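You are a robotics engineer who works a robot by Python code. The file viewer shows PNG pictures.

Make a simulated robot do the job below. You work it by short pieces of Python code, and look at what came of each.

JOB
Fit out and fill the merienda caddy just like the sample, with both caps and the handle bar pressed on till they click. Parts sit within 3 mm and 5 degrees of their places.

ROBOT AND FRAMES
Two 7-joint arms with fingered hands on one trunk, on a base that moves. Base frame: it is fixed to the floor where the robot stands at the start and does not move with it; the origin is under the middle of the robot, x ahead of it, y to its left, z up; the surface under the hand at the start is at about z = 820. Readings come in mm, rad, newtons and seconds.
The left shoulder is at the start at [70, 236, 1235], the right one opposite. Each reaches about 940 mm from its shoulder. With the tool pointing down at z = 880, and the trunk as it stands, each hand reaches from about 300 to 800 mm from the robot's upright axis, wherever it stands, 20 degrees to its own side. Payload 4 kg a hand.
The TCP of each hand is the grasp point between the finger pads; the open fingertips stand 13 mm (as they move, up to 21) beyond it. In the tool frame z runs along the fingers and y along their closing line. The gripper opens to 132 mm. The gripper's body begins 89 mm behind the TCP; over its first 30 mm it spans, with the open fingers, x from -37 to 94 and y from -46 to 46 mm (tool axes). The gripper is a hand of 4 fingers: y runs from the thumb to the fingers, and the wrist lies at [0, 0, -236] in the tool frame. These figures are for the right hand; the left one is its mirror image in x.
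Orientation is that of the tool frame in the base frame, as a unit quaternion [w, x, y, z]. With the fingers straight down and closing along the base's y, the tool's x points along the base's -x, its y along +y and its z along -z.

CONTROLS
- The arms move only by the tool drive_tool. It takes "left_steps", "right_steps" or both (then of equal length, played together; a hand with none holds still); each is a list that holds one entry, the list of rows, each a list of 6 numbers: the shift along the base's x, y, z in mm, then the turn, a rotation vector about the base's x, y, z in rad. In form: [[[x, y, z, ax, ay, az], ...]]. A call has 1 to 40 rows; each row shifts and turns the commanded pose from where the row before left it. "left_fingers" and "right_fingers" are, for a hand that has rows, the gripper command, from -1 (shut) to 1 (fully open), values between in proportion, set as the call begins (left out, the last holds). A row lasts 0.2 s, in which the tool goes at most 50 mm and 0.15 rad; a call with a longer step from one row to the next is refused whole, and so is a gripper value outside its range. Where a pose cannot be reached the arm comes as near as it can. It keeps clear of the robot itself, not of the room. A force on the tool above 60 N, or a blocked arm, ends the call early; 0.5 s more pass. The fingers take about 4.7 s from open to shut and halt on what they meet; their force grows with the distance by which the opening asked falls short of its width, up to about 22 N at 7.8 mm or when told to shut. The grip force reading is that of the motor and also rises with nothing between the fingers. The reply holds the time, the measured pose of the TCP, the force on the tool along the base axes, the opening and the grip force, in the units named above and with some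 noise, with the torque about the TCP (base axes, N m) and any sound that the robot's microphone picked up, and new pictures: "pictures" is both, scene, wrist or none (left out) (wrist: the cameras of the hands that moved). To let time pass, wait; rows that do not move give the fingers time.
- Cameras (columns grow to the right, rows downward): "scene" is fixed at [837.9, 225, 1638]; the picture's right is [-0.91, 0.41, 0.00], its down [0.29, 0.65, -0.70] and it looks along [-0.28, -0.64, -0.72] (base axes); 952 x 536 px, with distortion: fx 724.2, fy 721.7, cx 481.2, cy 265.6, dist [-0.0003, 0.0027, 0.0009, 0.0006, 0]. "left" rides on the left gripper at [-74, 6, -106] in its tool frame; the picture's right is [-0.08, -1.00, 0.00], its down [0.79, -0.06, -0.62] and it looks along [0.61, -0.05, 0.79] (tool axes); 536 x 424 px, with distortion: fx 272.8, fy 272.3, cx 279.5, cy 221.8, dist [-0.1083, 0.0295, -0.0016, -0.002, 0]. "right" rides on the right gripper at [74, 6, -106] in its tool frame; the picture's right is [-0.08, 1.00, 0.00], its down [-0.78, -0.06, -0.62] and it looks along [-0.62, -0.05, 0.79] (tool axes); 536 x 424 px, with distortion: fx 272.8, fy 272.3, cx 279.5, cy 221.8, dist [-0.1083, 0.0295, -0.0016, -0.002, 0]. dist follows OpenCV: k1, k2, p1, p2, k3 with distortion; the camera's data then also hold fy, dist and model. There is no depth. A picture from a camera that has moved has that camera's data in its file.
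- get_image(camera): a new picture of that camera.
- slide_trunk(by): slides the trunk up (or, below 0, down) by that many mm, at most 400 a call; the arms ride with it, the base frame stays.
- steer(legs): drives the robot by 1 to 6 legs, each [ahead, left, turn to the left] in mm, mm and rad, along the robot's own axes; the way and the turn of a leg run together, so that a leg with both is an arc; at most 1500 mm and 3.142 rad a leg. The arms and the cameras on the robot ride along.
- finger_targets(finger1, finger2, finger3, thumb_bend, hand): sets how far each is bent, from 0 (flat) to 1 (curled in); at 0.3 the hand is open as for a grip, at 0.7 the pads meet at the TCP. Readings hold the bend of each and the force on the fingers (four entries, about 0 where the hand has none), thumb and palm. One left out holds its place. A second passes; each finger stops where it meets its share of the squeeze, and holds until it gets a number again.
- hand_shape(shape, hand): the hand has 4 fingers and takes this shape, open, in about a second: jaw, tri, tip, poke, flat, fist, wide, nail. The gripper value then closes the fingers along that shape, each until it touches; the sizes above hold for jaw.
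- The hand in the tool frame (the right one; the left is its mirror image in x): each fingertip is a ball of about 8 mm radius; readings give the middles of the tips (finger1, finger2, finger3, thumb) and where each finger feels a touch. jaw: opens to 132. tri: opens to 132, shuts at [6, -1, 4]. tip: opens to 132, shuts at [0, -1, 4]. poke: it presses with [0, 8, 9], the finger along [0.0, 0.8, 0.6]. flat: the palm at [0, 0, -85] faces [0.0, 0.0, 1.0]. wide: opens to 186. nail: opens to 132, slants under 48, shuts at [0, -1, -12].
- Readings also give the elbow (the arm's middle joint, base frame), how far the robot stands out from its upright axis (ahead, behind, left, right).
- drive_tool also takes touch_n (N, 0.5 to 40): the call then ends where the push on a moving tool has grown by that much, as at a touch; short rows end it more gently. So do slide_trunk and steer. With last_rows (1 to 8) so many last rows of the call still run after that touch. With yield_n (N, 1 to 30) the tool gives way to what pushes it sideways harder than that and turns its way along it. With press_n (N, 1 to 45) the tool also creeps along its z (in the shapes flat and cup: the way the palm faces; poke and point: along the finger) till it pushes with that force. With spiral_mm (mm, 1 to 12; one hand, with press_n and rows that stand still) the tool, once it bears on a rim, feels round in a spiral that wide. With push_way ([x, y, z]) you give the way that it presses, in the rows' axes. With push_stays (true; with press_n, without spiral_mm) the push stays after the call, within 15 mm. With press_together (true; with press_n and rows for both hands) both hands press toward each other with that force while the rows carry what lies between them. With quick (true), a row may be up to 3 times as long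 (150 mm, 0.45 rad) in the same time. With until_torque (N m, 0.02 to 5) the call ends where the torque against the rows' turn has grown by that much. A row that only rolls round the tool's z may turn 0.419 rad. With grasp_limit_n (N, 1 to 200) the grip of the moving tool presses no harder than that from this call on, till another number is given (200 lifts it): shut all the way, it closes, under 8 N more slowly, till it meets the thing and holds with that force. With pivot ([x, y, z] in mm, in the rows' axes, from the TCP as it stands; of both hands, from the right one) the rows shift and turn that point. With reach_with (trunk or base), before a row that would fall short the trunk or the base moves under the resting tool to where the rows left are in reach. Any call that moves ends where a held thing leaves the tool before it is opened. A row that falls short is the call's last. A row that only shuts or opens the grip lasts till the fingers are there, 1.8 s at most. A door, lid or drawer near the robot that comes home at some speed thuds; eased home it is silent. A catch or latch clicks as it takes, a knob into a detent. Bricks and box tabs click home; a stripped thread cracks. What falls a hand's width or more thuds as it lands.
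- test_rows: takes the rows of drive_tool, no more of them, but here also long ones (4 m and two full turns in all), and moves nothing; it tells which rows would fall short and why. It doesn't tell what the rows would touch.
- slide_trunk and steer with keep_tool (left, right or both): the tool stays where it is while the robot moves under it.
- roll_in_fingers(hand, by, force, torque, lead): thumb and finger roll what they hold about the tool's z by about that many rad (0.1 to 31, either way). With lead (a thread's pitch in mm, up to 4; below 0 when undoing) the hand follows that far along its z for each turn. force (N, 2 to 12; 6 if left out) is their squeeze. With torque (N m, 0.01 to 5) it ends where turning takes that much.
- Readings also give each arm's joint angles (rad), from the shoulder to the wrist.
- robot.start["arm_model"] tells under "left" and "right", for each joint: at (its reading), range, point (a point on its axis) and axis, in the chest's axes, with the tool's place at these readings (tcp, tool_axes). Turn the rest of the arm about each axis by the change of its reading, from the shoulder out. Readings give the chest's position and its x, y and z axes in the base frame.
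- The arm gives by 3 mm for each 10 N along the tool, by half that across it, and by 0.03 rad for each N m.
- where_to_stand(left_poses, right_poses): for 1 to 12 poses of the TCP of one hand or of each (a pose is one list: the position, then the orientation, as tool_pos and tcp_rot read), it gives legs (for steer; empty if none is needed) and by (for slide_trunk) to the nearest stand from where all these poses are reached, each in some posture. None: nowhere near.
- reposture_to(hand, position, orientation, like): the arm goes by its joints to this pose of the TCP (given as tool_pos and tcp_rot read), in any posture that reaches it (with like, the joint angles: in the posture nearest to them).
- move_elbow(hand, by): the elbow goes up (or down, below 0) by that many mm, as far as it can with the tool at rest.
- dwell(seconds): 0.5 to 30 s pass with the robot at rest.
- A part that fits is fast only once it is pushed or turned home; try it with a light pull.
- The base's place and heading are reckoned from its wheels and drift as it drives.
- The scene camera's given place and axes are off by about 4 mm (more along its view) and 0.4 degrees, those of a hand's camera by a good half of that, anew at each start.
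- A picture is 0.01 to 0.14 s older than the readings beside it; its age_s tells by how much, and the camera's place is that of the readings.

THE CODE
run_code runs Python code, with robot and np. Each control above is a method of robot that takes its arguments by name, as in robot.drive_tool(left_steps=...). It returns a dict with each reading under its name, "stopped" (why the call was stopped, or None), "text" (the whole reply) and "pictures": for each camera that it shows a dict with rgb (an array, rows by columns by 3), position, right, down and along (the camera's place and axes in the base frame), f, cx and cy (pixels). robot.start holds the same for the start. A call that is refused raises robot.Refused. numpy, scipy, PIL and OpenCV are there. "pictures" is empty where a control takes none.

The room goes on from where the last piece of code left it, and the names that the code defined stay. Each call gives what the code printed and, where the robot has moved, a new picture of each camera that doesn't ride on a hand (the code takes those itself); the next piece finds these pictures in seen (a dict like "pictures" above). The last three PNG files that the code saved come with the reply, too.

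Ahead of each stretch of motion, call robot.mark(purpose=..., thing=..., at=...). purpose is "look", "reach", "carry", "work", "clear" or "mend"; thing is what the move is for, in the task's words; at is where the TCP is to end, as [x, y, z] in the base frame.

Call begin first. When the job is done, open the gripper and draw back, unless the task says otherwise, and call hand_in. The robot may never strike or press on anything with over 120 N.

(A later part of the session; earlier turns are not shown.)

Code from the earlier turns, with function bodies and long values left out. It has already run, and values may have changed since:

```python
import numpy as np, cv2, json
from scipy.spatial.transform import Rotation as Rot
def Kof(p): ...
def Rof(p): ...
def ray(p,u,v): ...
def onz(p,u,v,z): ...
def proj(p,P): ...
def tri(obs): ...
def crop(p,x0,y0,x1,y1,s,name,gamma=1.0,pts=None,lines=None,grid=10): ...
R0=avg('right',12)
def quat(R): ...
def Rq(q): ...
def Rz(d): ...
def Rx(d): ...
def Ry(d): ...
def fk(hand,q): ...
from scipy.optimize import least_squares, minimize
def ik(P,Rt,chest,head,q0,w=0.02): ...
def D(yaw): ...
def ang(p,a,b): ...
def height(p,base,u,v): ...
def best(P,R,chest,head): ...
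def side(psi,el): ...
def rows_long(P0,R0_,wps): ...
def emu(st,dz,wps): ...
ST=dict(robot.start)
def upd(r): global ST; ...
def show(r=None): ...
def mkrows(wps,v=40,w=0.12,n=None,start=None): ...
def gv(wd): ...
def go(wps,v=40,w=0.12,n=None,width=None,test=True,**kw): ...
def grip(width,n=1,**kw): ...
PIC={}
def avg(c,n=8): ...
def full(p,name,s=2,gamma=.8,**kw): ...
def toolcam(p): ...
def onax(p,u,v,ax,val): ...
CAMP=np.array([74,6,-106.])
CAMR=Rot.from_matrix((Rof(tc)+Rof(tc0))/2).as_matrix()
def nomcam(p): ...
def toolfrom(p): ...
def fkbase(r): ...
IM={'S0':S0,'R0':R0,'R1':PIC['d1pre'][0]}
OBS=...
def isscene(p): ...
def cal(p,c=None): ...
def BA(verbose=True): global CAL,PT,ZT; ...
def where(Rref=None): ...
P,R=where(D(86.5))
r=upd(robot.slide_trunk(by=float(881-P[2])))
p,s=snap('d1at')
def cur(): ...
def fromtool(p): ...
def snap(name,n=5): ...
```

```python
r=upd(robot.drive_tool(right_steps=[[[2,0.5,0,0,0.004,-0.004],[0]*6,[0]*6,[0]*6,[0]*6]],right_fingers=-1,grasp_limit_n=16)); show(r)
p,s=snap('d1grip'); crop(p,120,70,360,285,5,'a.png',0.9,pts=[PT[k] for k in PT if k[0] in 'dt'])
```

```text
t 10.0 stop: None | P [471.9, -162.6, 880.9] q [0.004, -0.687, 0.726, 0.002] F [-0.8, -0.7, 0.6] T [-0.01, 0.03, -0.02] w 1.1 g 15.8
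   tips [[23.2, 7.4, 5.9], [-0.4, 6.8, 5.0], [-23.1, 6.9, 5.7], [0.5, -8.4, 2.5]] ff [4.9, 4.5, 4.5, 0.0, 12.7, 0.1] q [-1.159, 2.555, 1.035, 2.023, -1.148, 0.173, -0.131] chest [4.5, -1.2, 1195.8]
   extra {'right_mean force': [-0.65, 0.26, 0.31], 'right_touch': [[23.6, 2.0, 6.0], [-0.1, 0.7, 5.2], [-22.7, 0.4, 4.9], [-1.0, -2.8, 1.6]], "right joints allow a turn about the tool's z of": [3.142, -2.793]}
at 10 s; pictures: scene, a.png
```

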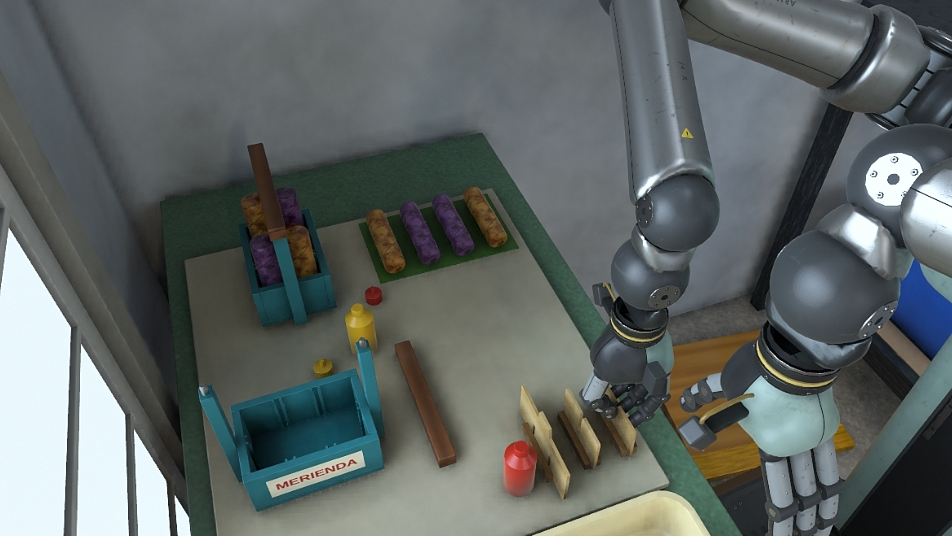

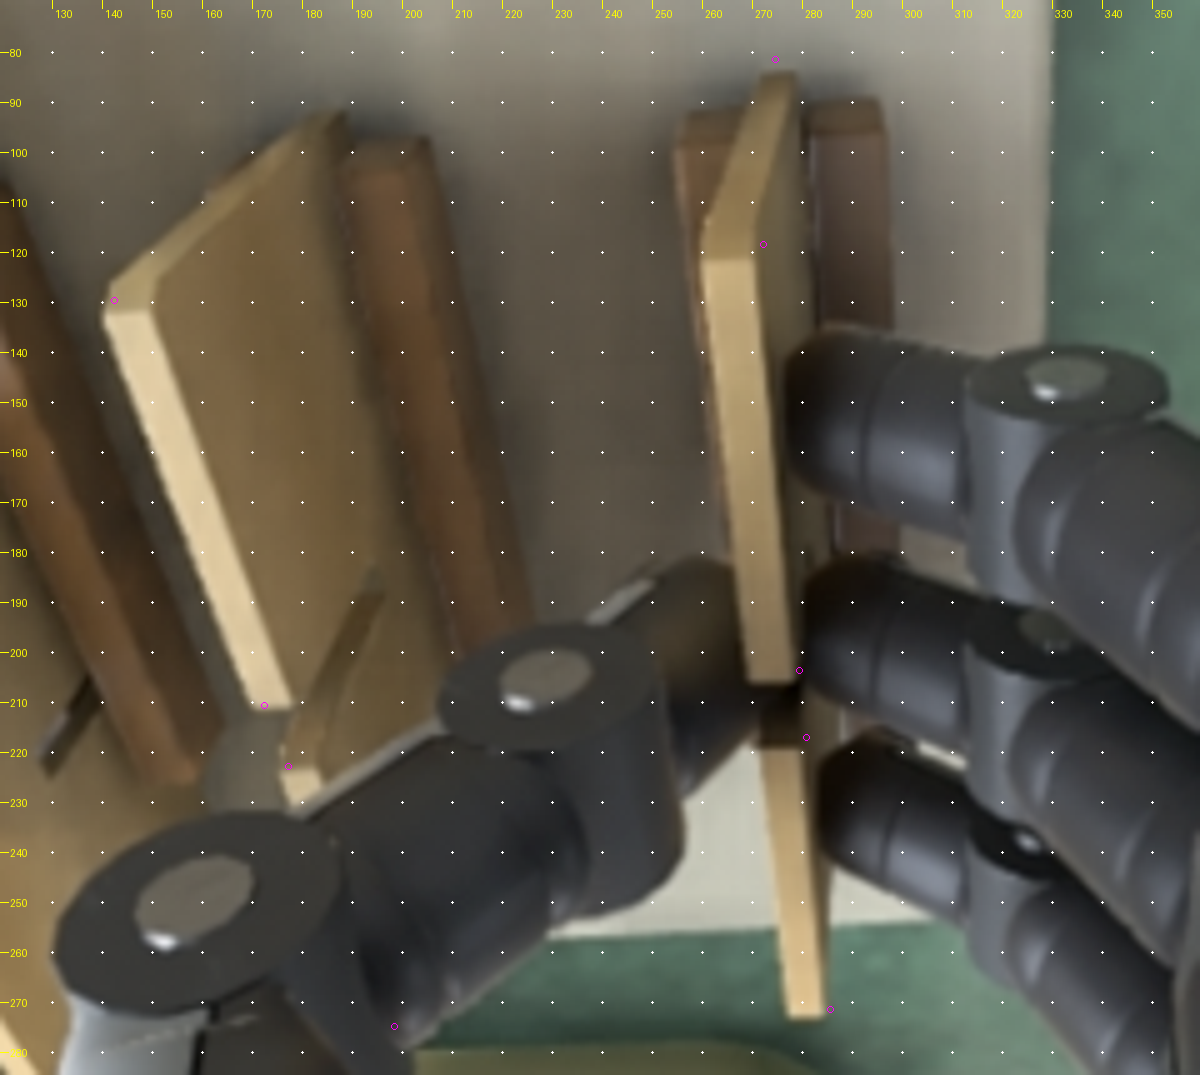

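```python
robot.mark(purpose='carry',thing='first short divider',at=[812,-282,886])
r=upd(robot.slide_trunk(by=120)); show(r)
p,s=snap('d1up'); crop(p,120,70,360,285,5,'a.png',0.9); crop(s,560,200,740,420,5,'b.png',0.7)
```

```text
t 12.0 stop: None | P [472.8, -163.3, 1000.9] q [0.004, -0.687, 0.726, 0.002] F [0.1, -0.3, 0.0] T [0.02, 0.0, 0.01] w 1.2 g 15.4
   tips [[23.2, 7.4, 5.9], [-0.4, 6.8, 5.0], [-23.1, 6.9, 5.7], [0.5, -8.4, 2.5]] ff [4.5, 4.6, 4.6, 0.0, 13.7, 0.0] q [-1.157, 2.555, 1.035, 2.026, -1.147, 0.173, -0.129] chest [5.5, -1.4, 1314.5]
   extra {'right_touch': [[22.1, 1.0, 4.8], [-1.2, 1.2, 5.4], [-22.5, 1.1, 5.1], [0.4, -2.8, 2.4]]}
at 12 s; pictures: scene, a.png, b.png
```

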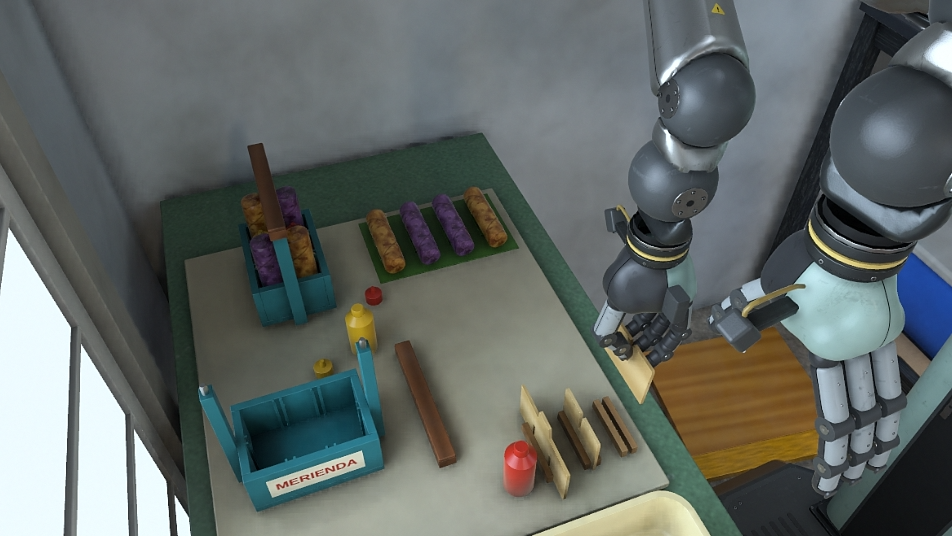

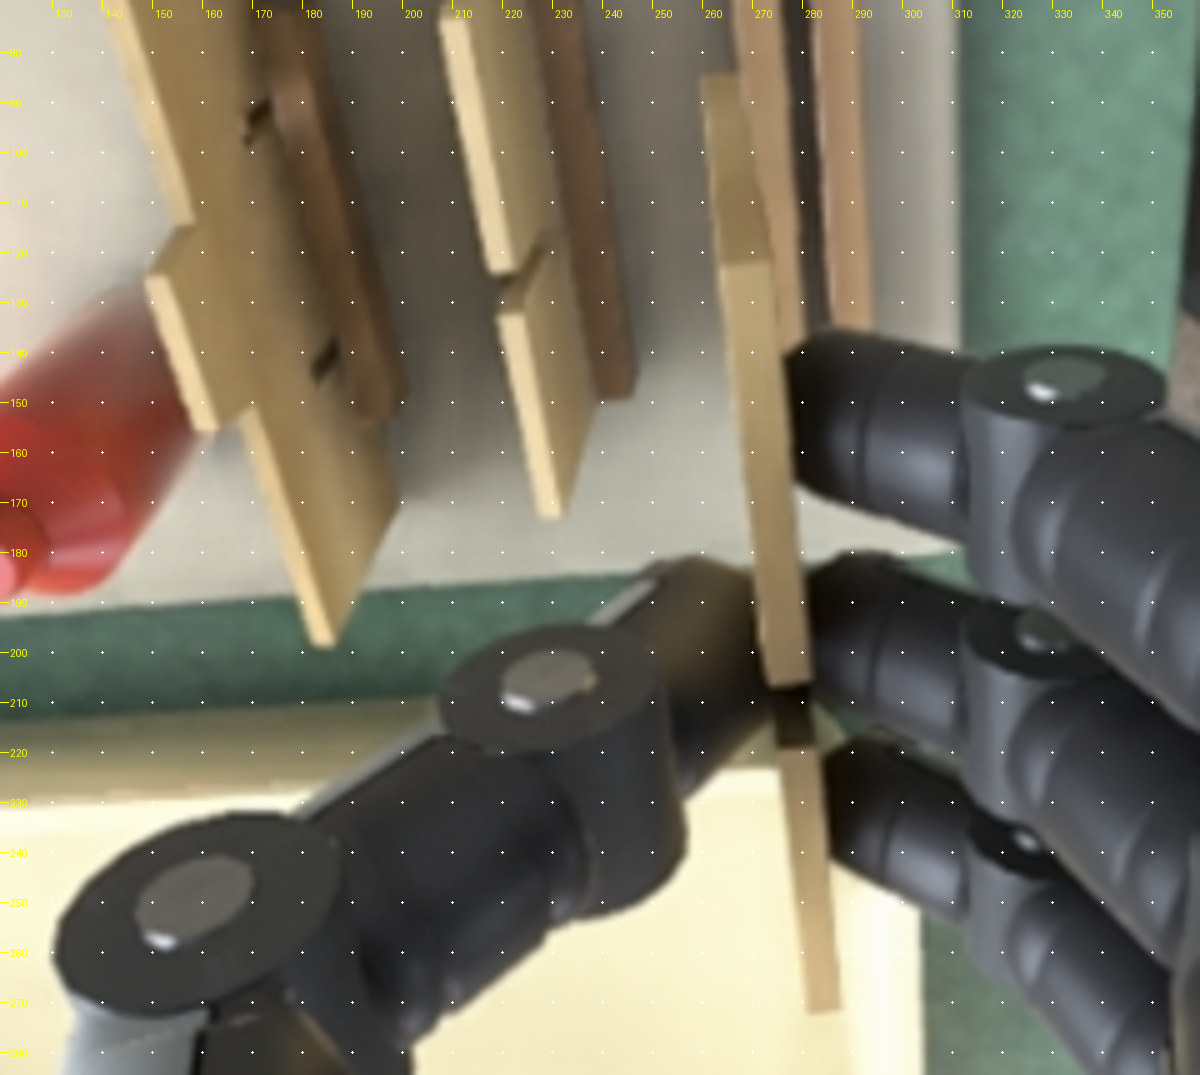

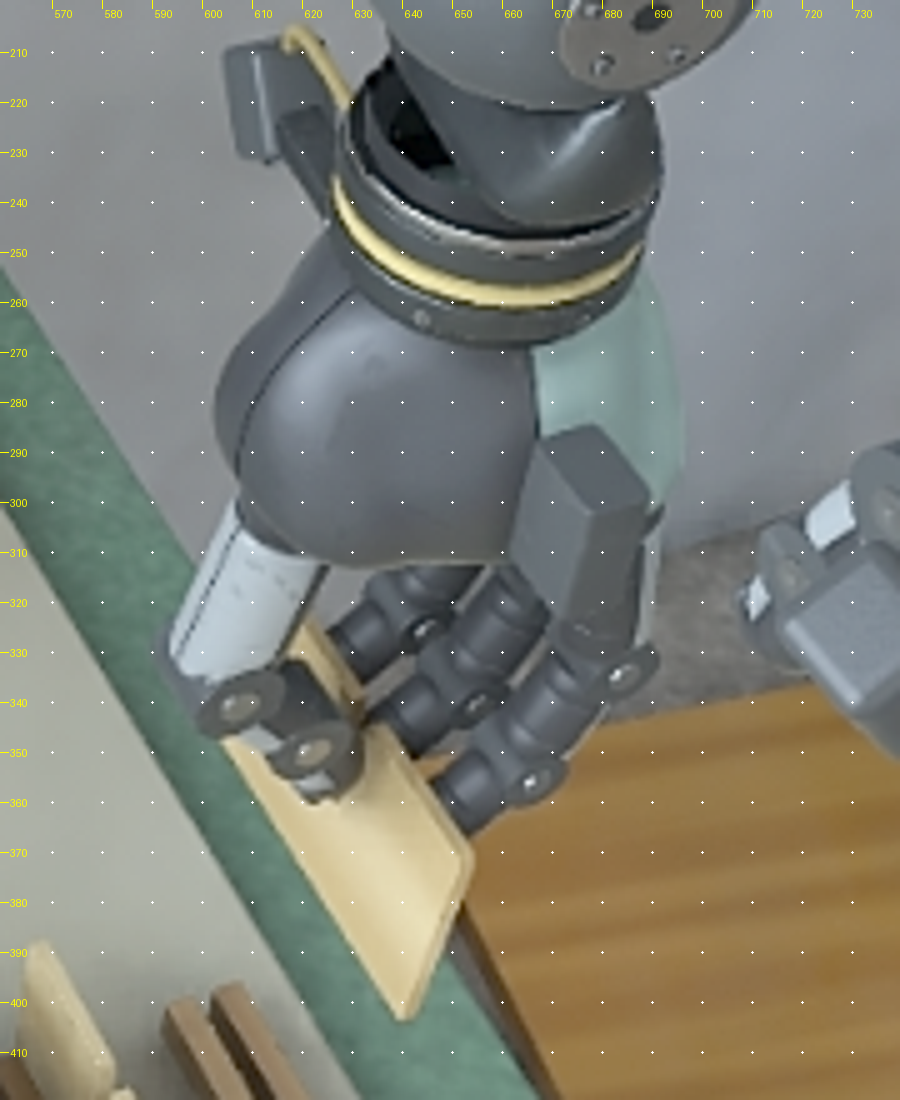

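```python
def fitpose(model,obs,x0,prior):
    # pose of a held thing in the tool frame; obs: (cam,P,R,name,u,v,sig)
    def f(x):
        Rm=Rot.from_rotvec(np.radians(x[3:])).as_matrix(); res=[(x-x0)/prior]
        for c,P,R,n,u,v,sg in obs: res.append((proj(c,P+R@(Rm@model[n]+x[:3]))[0]-[u,v])/sg)
        return np.concatenate(res)
    o=least_squares(f,x0); print('pose',np.round(o.x,2).tolist(),'res',f(o.x)[6:]); return o.x[:3],Rot.from_rotvec(np.radians(o.x[3:])).as_matrix()
SD={k:np.array(v,float) for k,v in {'nb':[43.4,0,58],'nt':[42.7,0,0],'ns':[3.75,0,0],'fs':[-3.75,0,0],'ft':[-42.7,0,0],'fb':[-43.4,0,58]}.items()}
P,R=p['P'],p['R']
o=[(p,P,R,n,u,v,.5) for n,u,v in [('nb',263.5,84.3),('nt',268.3,122),('ns',277,206.6),('fs',279,219.2),('ft',284.3,272)]]+[(s,P,R,'fb',640.5,403.5,1.5),(s,P,R,'ft',653,370,1.5)]
ht,hR=fitpose(SD,o,np.array([0,-1,-6.5,0,0,0.]),np.array([2,1,2,10,3,3.]))
tc=cal(nomcam(R0))
for n,uv,x in [('dip',(332.5,145),33),('tdip',(229,205),11),('tpip',(158.5,249),12)]: print(n,onax(tc,*uv,0,x))
print(R.T@(tri([(p,158.5,249),(s,607,340.5)])[0]-P), R.T@(onax(s,607,340.5,1,P[1]+9)-P), R.T@(onax(s,684,334,1,P[1]+36)-P))
for T_ in ([650,-230,1010],[640,-260,1010],[620,-280,1010],[670,-250,1040]):
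    print(T_,robot.test_rows(right_steps=[mkrows([(T_,D(87))])])['text'].split('\n')[0])
full(p,'a.png')
```

```text
pose [-0.75, 0.09, -7.64, 4.13, 1.3, -0.23] res [ 0.   0.  -0.1  0.1  0.6 -0.3 -0.7 -0.1 -0.   0.2 -0.1 -0.5 -0.1  0.9]
dip [ 33.   23.2 -12.8]
tdip [ 11.  -19.5 -15.7]
tpip [ 12.  -40.9 -41.6]
[ -1.3 -43.3 -31.1] [-11.8 -43.6 -41.2] [-34.4  35.6 -44.6]
[650, -230, 1010] right hand would fall short: row 3, 4, 5, 6 (row 3: joint 1, 2 at its end (1 is at the shoulder); short by 40.0 mm and 0.0 rad; another posture of the arm reaches the last pose; with reach_with the robot looks for a place from which the rows are in reach)
[640, -260, 1010] right hand would fall short: row 4, 5, 6 (row 4: joint 1, 2 at its end (1 is at the shoulder); short by 44.0 mm and 0.0 rad; another posture of the arm reaches the last pose; with reach_with the robot looks for a place from which the rows are in reach)
[620, -280, 1010] right hand would fall short: row 6 (row 6: joint 1, 2 at its end (1 is at the shoulder); short by 25.0 mm and 0.0 rad; another posture of the arm reaches the last pose; with reach_with the robot looks for a place from which the rows are in reach)
[670, -250, 1040] right hand would fall short: row 3, 4, 5, 6, 7 (row 3: joint 1, 2 at its end (1 is at the shoulder); short by 10.0 mm and 0.0 rad; another posture of the arm reaches the last pose; with reach_with the robot looks for a place from which the rows are in reach)
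at 12 s; pictures: scene, a.png
```

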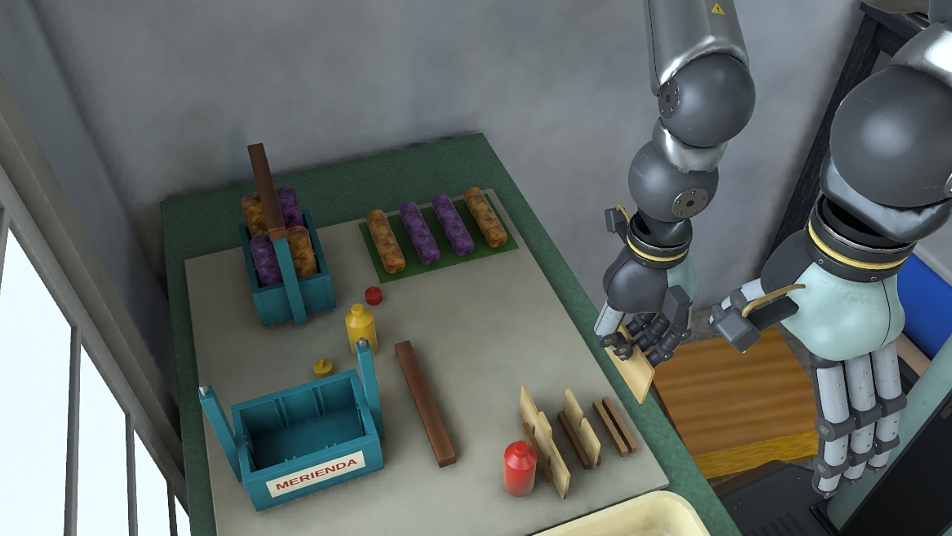

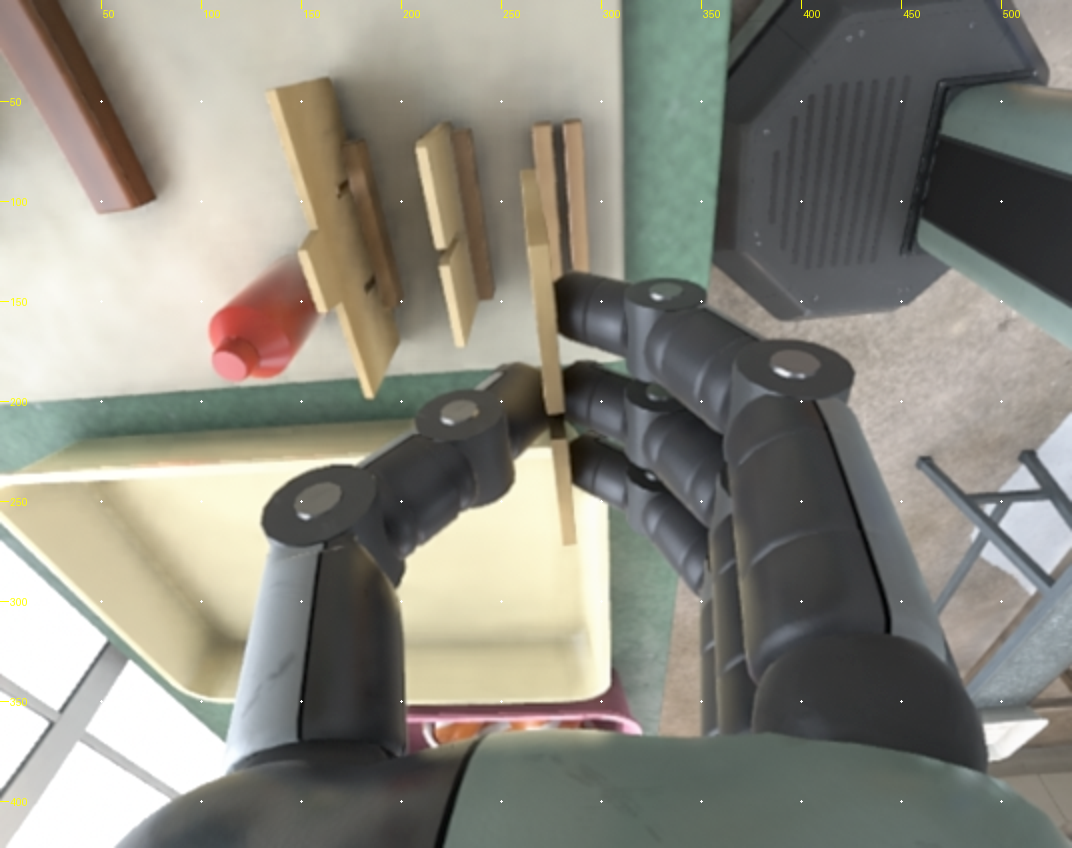

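```python
def emu(st,dz,wps):
    P0=np.array([610,-285,1035.])
    w=[(P0,D(87))]
    for f_ in (.33,.66,1):
        Rc=Rz(st[2]*f_); w.append((Rc.T@(P0-np.array([st[0],st[1],dz])*f_),Rc.T@D(87)))
    w+=[(Rc.T@(np.array(P,float)-[st[0],st[1],dz]),Rc.T@R) for P,R in wps]
    return robot.test_rows(right_steps=[rows_long(*cur(),w)])['text'].split('\n')[0][:150]
W=[([720,-190,1010],D(87)),([830,-200,990],D(87)),([812,-282,975],Ry(4)@D(87)),([812,-282,887],Ry(4)@D(87)),([820,-200,960],D(60)),([600,-170,960],D(-60)),([521,-165,925],D(-93)),([521,-165,881],D(-93)),([521,-165,910],D(-93)),([560,-200,985],D(-93)),([830,-200,985],D(-93)),([860,-285,975],Ry(-4)@D(-93)),([860,-285,887],Ry(-4)@D(-93)),([836,-283,900],D(-3)),([790,-400,840],D(-3)),([836,-283,1060],D(-3)),([915,-288,1038],D(-3))]
for st in [(75,0,42),(85,0,42),(85,-20,42),(85,0,48),(85,-20,48),(85,0,54)]:
  for dz in (0,-40):
    print(st,dz,emu(st,dz,W))
```

```text
(75, 0, 42) 0 every row is in reach
(75, 0, 42) -40 right hand would fall short: row 11, 13 (row 11: joint 4 at its end (1 is at the shoulder); short by 20.0 mm and 0.14 rad; another posture of the arm 
(85, 0, 42) 0 right hand would fall short: row 11 (row 11: joint 4 at its end (1 is at the shoulder); short by 7.0 mm and 0.035 rad; another posture of the arm reac
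(85, 0, 42) -40 right hand would fall short: row 11, 13, 14 (row 11: joint 4 at its end (1 is at the shoulder); short by 33.0 mm and 0.227 rad; another posture of the
(85, -20, 42) 0 right hand would fall short: row 11 (row 11: joint 4, 7 at its end (1 is at the shoulder); short by 10.0 mm and 0.07 rad; another posture of the arm r
(85, -20, 42) -40 right hand would fall short: row 11, 13, 14 (row 11: joint 4 at its end (1 is at the shoulder); short by 36.0 mm and 0.244 rad; another posture of the
(85, 0, 48) 0 right hand would fall short: row 11 (row 11: joint 4, 5 at its end (1 is at the shoulder); short by 9.0 mm and 0.052 rad; another posture of the arm r
(85, 0, 48) -40 right hand would fall short: row 11, 12, 13, 14 (row 11: joint 4 at its end (1 is at the shoulder); short by 42.0 mm and 0.279 rad; another posture of
(85, -20, 48) 0 right hand would fall short: row 11 (row 11: joint 4 at its end (1 is at the shoulder); short by 21.0 mm and 0.14 rad; another posture of the arm reac
(85, -20, 48) -40 right hand would fall short: row 11, 12, 13, 14 (row 11: joint 4 at its end (1 is at the shoulder); short by 49.0 mm and 0.314 rad; another posture of
(85, 0, 54) 0 right hand would fall short: row 11 (row 11: joint 4, 5 at its end (1 is at the shoulder); short by 9.0 mm and 0.052 rad; another posture of the arm r
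(85, 0, 54) -40 right hand would fall short: row 11, 12, 13, 14 (row 11: joint 4, 5 at its end (1 is at the shoulder); short by 40.0 mm and 0.262 rad; another posture
at 12 s; pictures: scene
```

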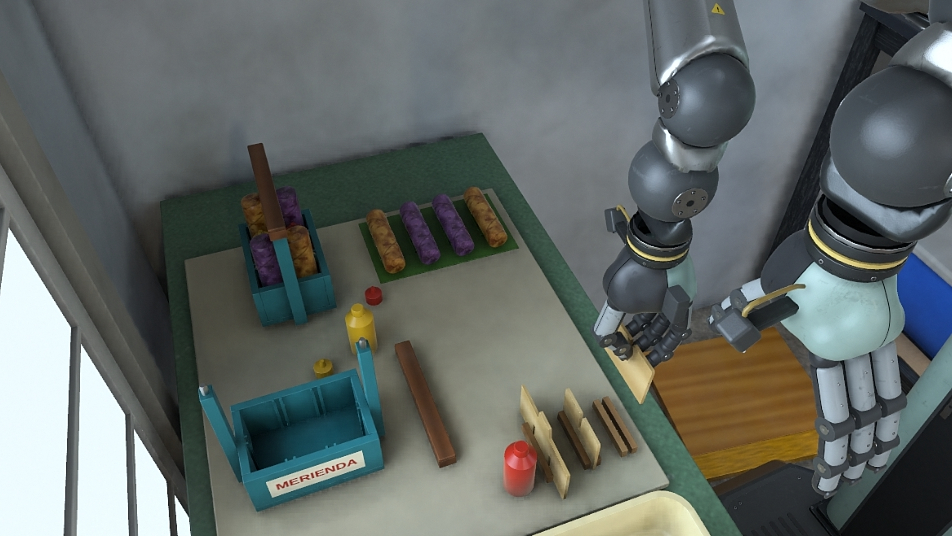

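```python
go([([610,-285,1035],D(87))])
p,s=snap('pre_steer'); full(p,'a.png',pts=[PT[k] for k in PT if k[0] in 'dtrb'])
th=np.radians(42)
r=upd(robot.steer(legs=[[float(77*(th/2)/np.tan(th/2)),float(-77*th/2),float(th)]],keep_tool='right')); show(r); print(r['robot x, y, heading'],r['right_elbow'])
p,s=snap('post_steer'); full(p,'b.png',pts=[PT[k] for k in PT if k[0] in 'dtrb'])
```

```text
t 13.9 stop: None | P [608.8, -283.7, 1036.0] q [0.001, -0.687, 0.726, 0.002] F [0.5, 0.3, 0.0] T [0.01, 0.01, 0.01] w 1.2 g 16.0
   tips [[23.2, 7.4, 5.9], [-0.4, 6.8, 5.0], [-23.1, 6.9, 5.7], [0.5, -8.4, 2.5]] ff [4.4, 4.6, 4.5, 0.0, 13.6, 0.0] q [-1.15, 2.55, 0.941, 1.442, -1.229, 0.391, -0.707] chest [5.3, -1.7, 1314.3]
   extra {'right_touch': [[23.3, 0.5, 4.9], [-1.0, 0.6, 4.9], [-22.4, 1.1, 5.1], [-0.3, -3.7, 3.6]], "right joints allow a turn about the tool's z of": [3.665, -2.269]}
t 17.0 stop: None | P [606.9, -289.6, 1034.1] q [-0.002, -0.682, 0.731, 0.002] F [-1.1, 1.1, 0.7] T [0.02, 0.01, -0.01] w 1.2 g 15.8
   tips [[23.2, 7.4, 5.9], [-0.4, 6.8, 5.0], [-23.1, 6.9, 5.7], [0.5, -8.4, 2.5]] ff [4.7, 4.5, 5.2, 0.1, 14.6, 0.1] q [-0.878, 1.918, 0.813, 1.878, -1.412, 0.182, -0.6] chest [39.1, -7.8, 1315.5]
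   extra {'right_touch': [[23.1, 0.5, 4.9], [0.2, 1.1, 5.2], [-23.6, 0.6, 4.0], [-1.2, -3.2, 3.1]], 'cut short': 'leg 1'}
[33.6, -8.7, 0.318] [390.5, -475.6, 1389.1]
at 17 s; pictures: scene, a.png, b.png
```

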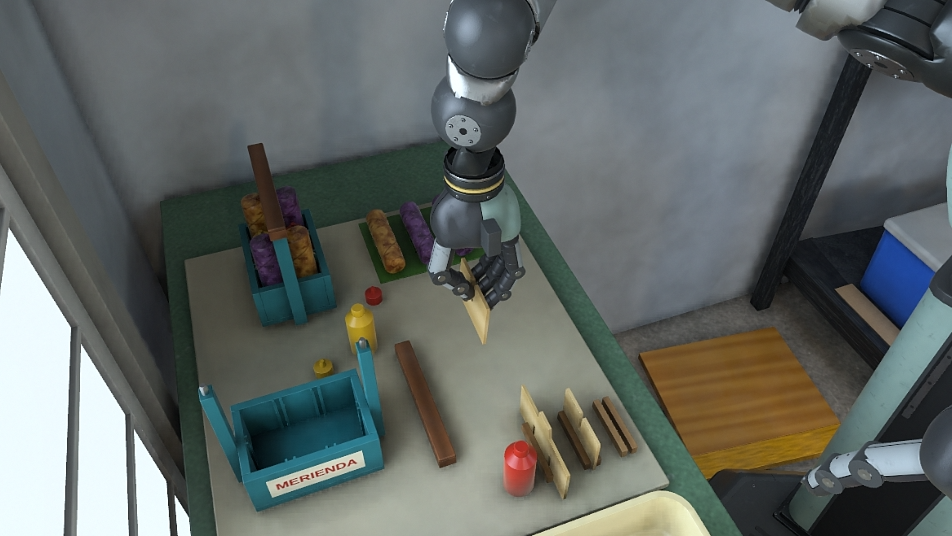

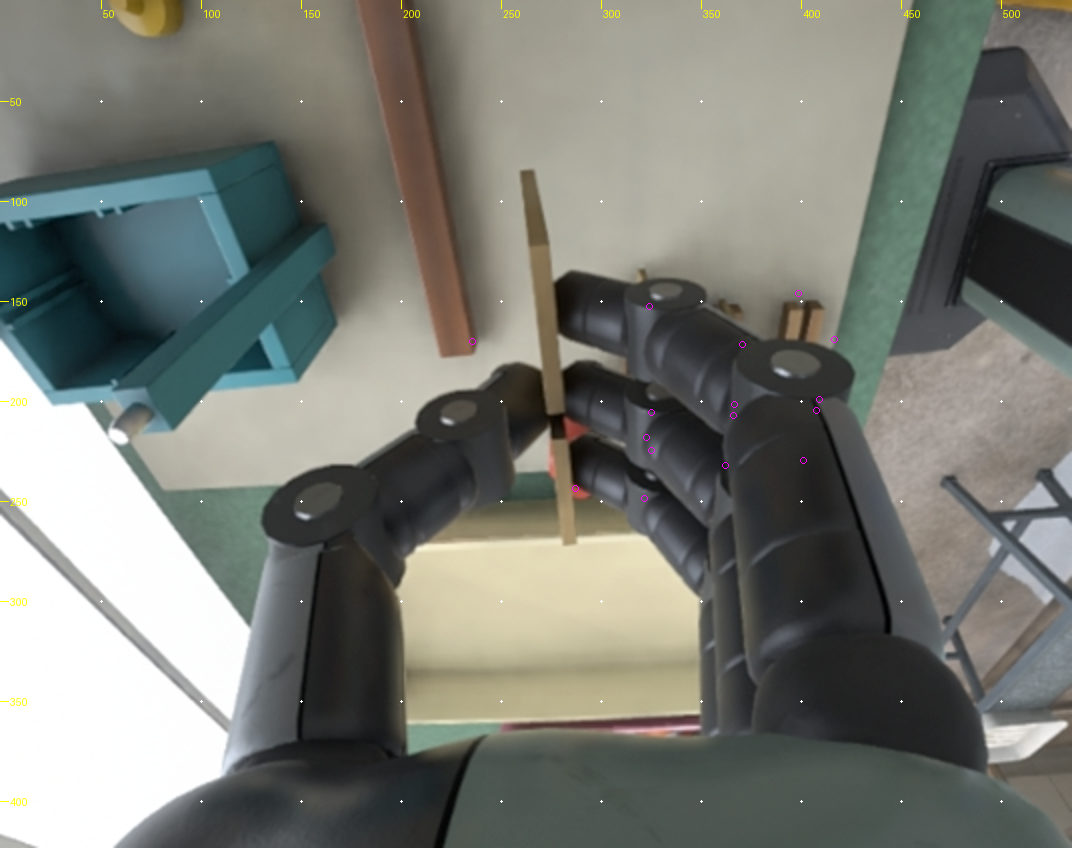

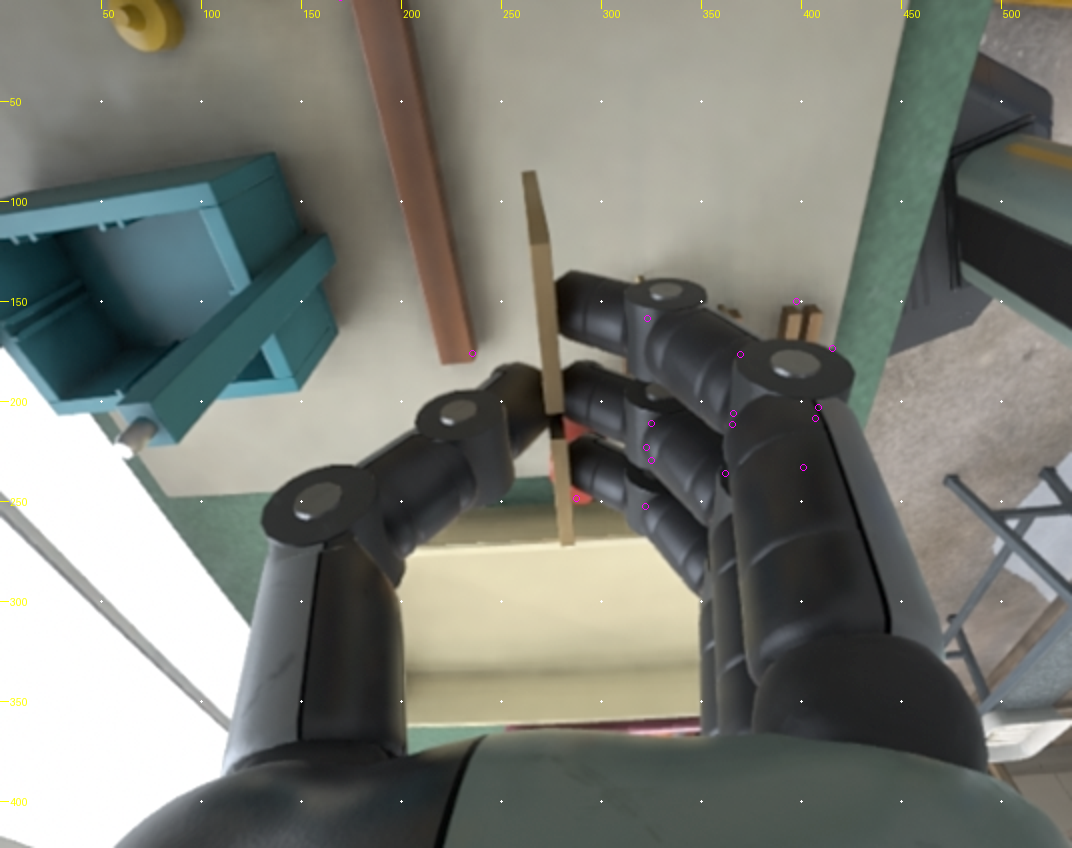

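```python
print('\n'.join(l for l in r['text'].split('\n') if not l.startswith('right_') ))
print(robot.test_rows(right_steps=[mkrows([([700,-200,1020],D(87))])])['text'].split('\n')[0])
```

```text
clock: 17.0
left_tool_pos: [489.3, 164.5, 1169.8]
left_tcp_rot: [0.0, -0.158, 0.987, 0.0]
left_wrist_force: [-0.3, -0.4, -0.1]
left_torque: [-0.03, -0.01, -0.01]
left_gripper_width: 131.8
left_grasp_force: 0.1
left_shape: jaw
left_bend: [0.3, 0.3, 0.3, 0.3]
left_finger forces: [0.1, 0.1, 0.0, 0.0, 0.0, 0.0]
left_fingertips: [[-23.3, 73.6, 4.8], [0.0, 73.9, 5.4], [23.8, 73.8, 4.9], [-0.2, -76.4, 4.2]]
left_joint angles: [2.122, 0.246, -1.756, 1.721, -1.447, 0.52, -1.684]
left_elbow: [294.5, 384.1, 1489.3]
trunk travel left (down, up): [-795.0, 145.0]
robot x, y, heading: [33.6, -8.7, 0.318]
stands out: [586.0, 288.0, 350.0, 635.0]
chest position: [39.1, -7.8, 1315.5]
chest axes: [[0.95, 0.3122, -0.0034], [-0.3122, 0.95, 0.0014], [0.0037, -0.0003, 1.0]]
cut short: leg 1
every row is in reach
at 17 s; pictures: scene
```

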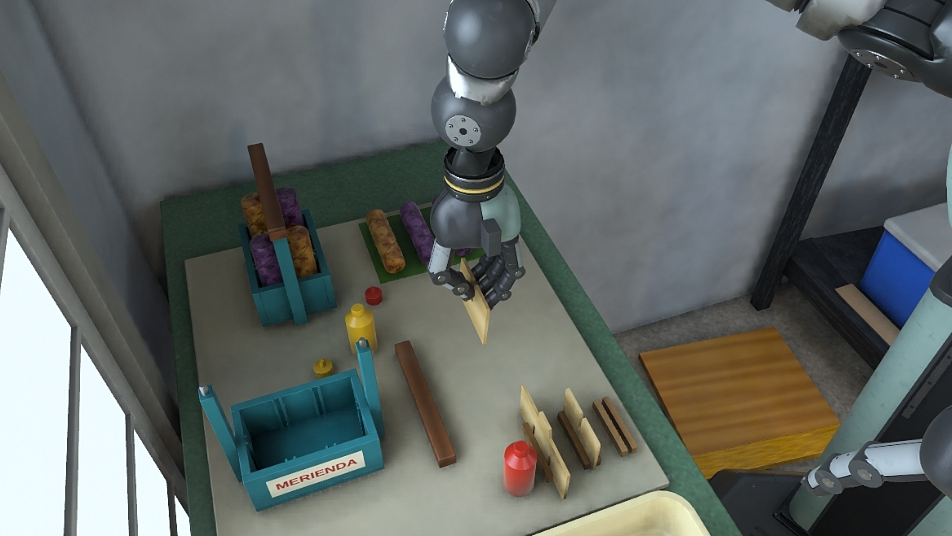

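```python
r=upd(robot.steer(legs=[[39.5,-15.1,0.415]])); show(r); print(r['robot x, y, heading'],r['right_elbow'])
assert r['stopped'] is None and 'cut short' not in r
go([([805,-160,1010],D(92)),([826,-240,990],Ry(3)@D(87.5)),([822,-283,978],Ry(4)@D(87.5))],v=35)
p,s=snap('d1over'); full(p,'a.png',pts=[PT[k] for k in PT if k[0] in 'cdtrb']); crop(s,185,270,405,525,4,'b.png',0.7)
```

```text
t 19.1 stop: None | P [713.6, -41.4, 1035.5] q [0.001, 0.812, -0.584, -0.001] F [-0.1, 0.6, 0.3] T [-0.02, -0.01, 0.01] w 1.3 g 16.1
   tips [[23.2, 7.4, 5.9], [-0.4, 6.8, 5.0], [-23.1, 6.9, 5.7], [0.5, -8.4, 2.5]] ff [5.1, 4.6, 5.2, 0.0, 15.2, 0.0] q [-0.88, 1.92, 0.813, 1.876, -1.41, 0.183, -0.6] chest [82.2, 0.8, 1315.4]
   extra {'right_touch': [[22.2, 1.6, 4.1], [0.3, 1.0, 5.3], [-23.2, 1.1, 4.7], [-0.1, -2.6, 2.6]]}
[76.2, -2.8, 0.713] [584.8, -295.8, 1388.9]
t 22.4 stop: None | P [820.6, -282.8, 975.6] q [-0.024, -0.691, 0.722, 0.023] F [0.1, 0.6, -0.1] T [0.01, 0.0, -0.02] w 1.3 g 15.7
   tips [[23.2, 7.4, 5.9], [-0.4, 6.8, 5.0], [-23.1, 6.9, 5.7], [0.5, -8.4, 2.5]] ff [5.2, 4.6, 5.3, 0.0, 15.4, 0.0] q [-0.639, 1.845, 0.164, 1.215, -1.236, 0.407, -1.009] chest [80.3, -1.0, 1315.2]
   extra {'right_touch': [[23.5, 1.2, 4.0], [-1.5, 0.8, 4.3], [-23.2, 1.2, 3.3], [0.0, -2.9, 3.7]], "right joints allow a turn about the tool's z of": [4.014, -3.316]}
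at 22 s; pictures: scene, a.png, b.png
```

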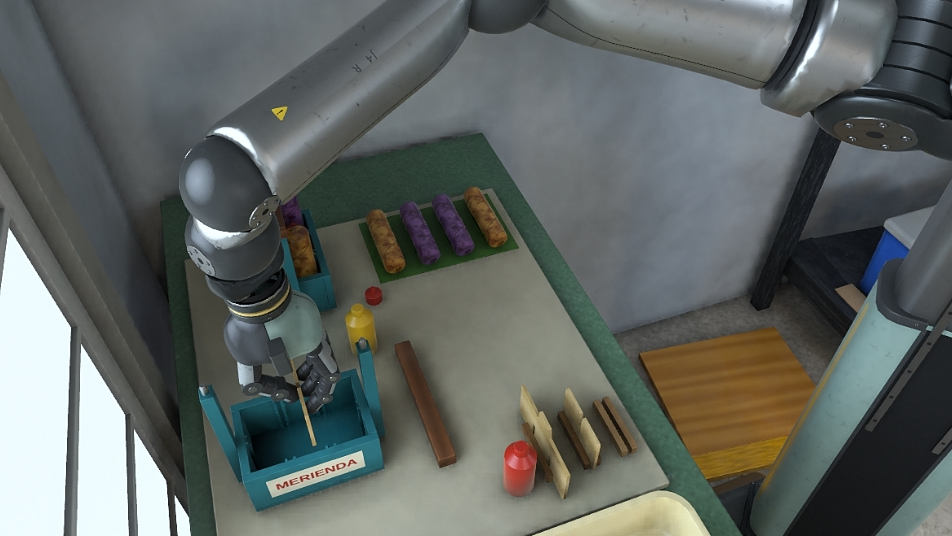

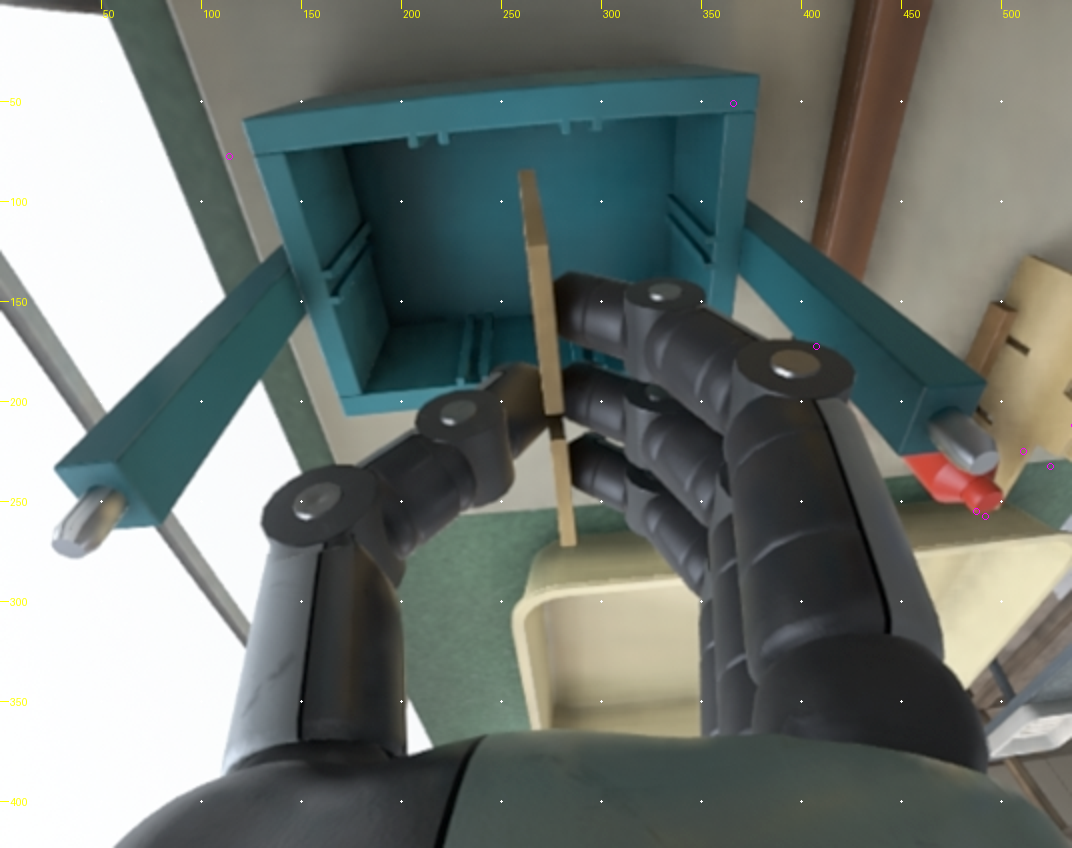

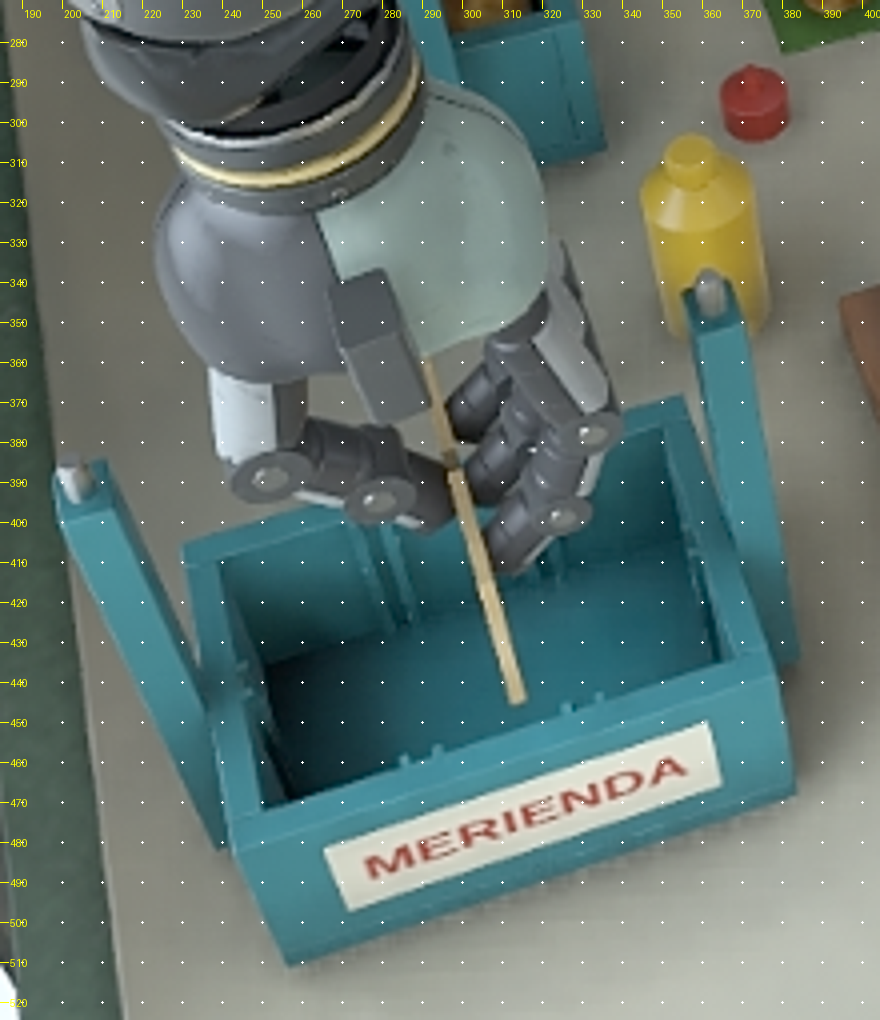

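```python
print(s['raw']['position'],s['raw']['right']*1000)
crop(p,110,25,260,215,7,'a.png',0.6); crop(p,250,25,400,215,7,'b.png',0.6); crop(PIC['pre_steer'][0],0,55,245,235,5,'c.png',0.7)
```

```text
[ 837.9  225.  1638. ] [-913.3  407.4    0. ]
at 22 s; pictures: a.png, b.png, c.png
```

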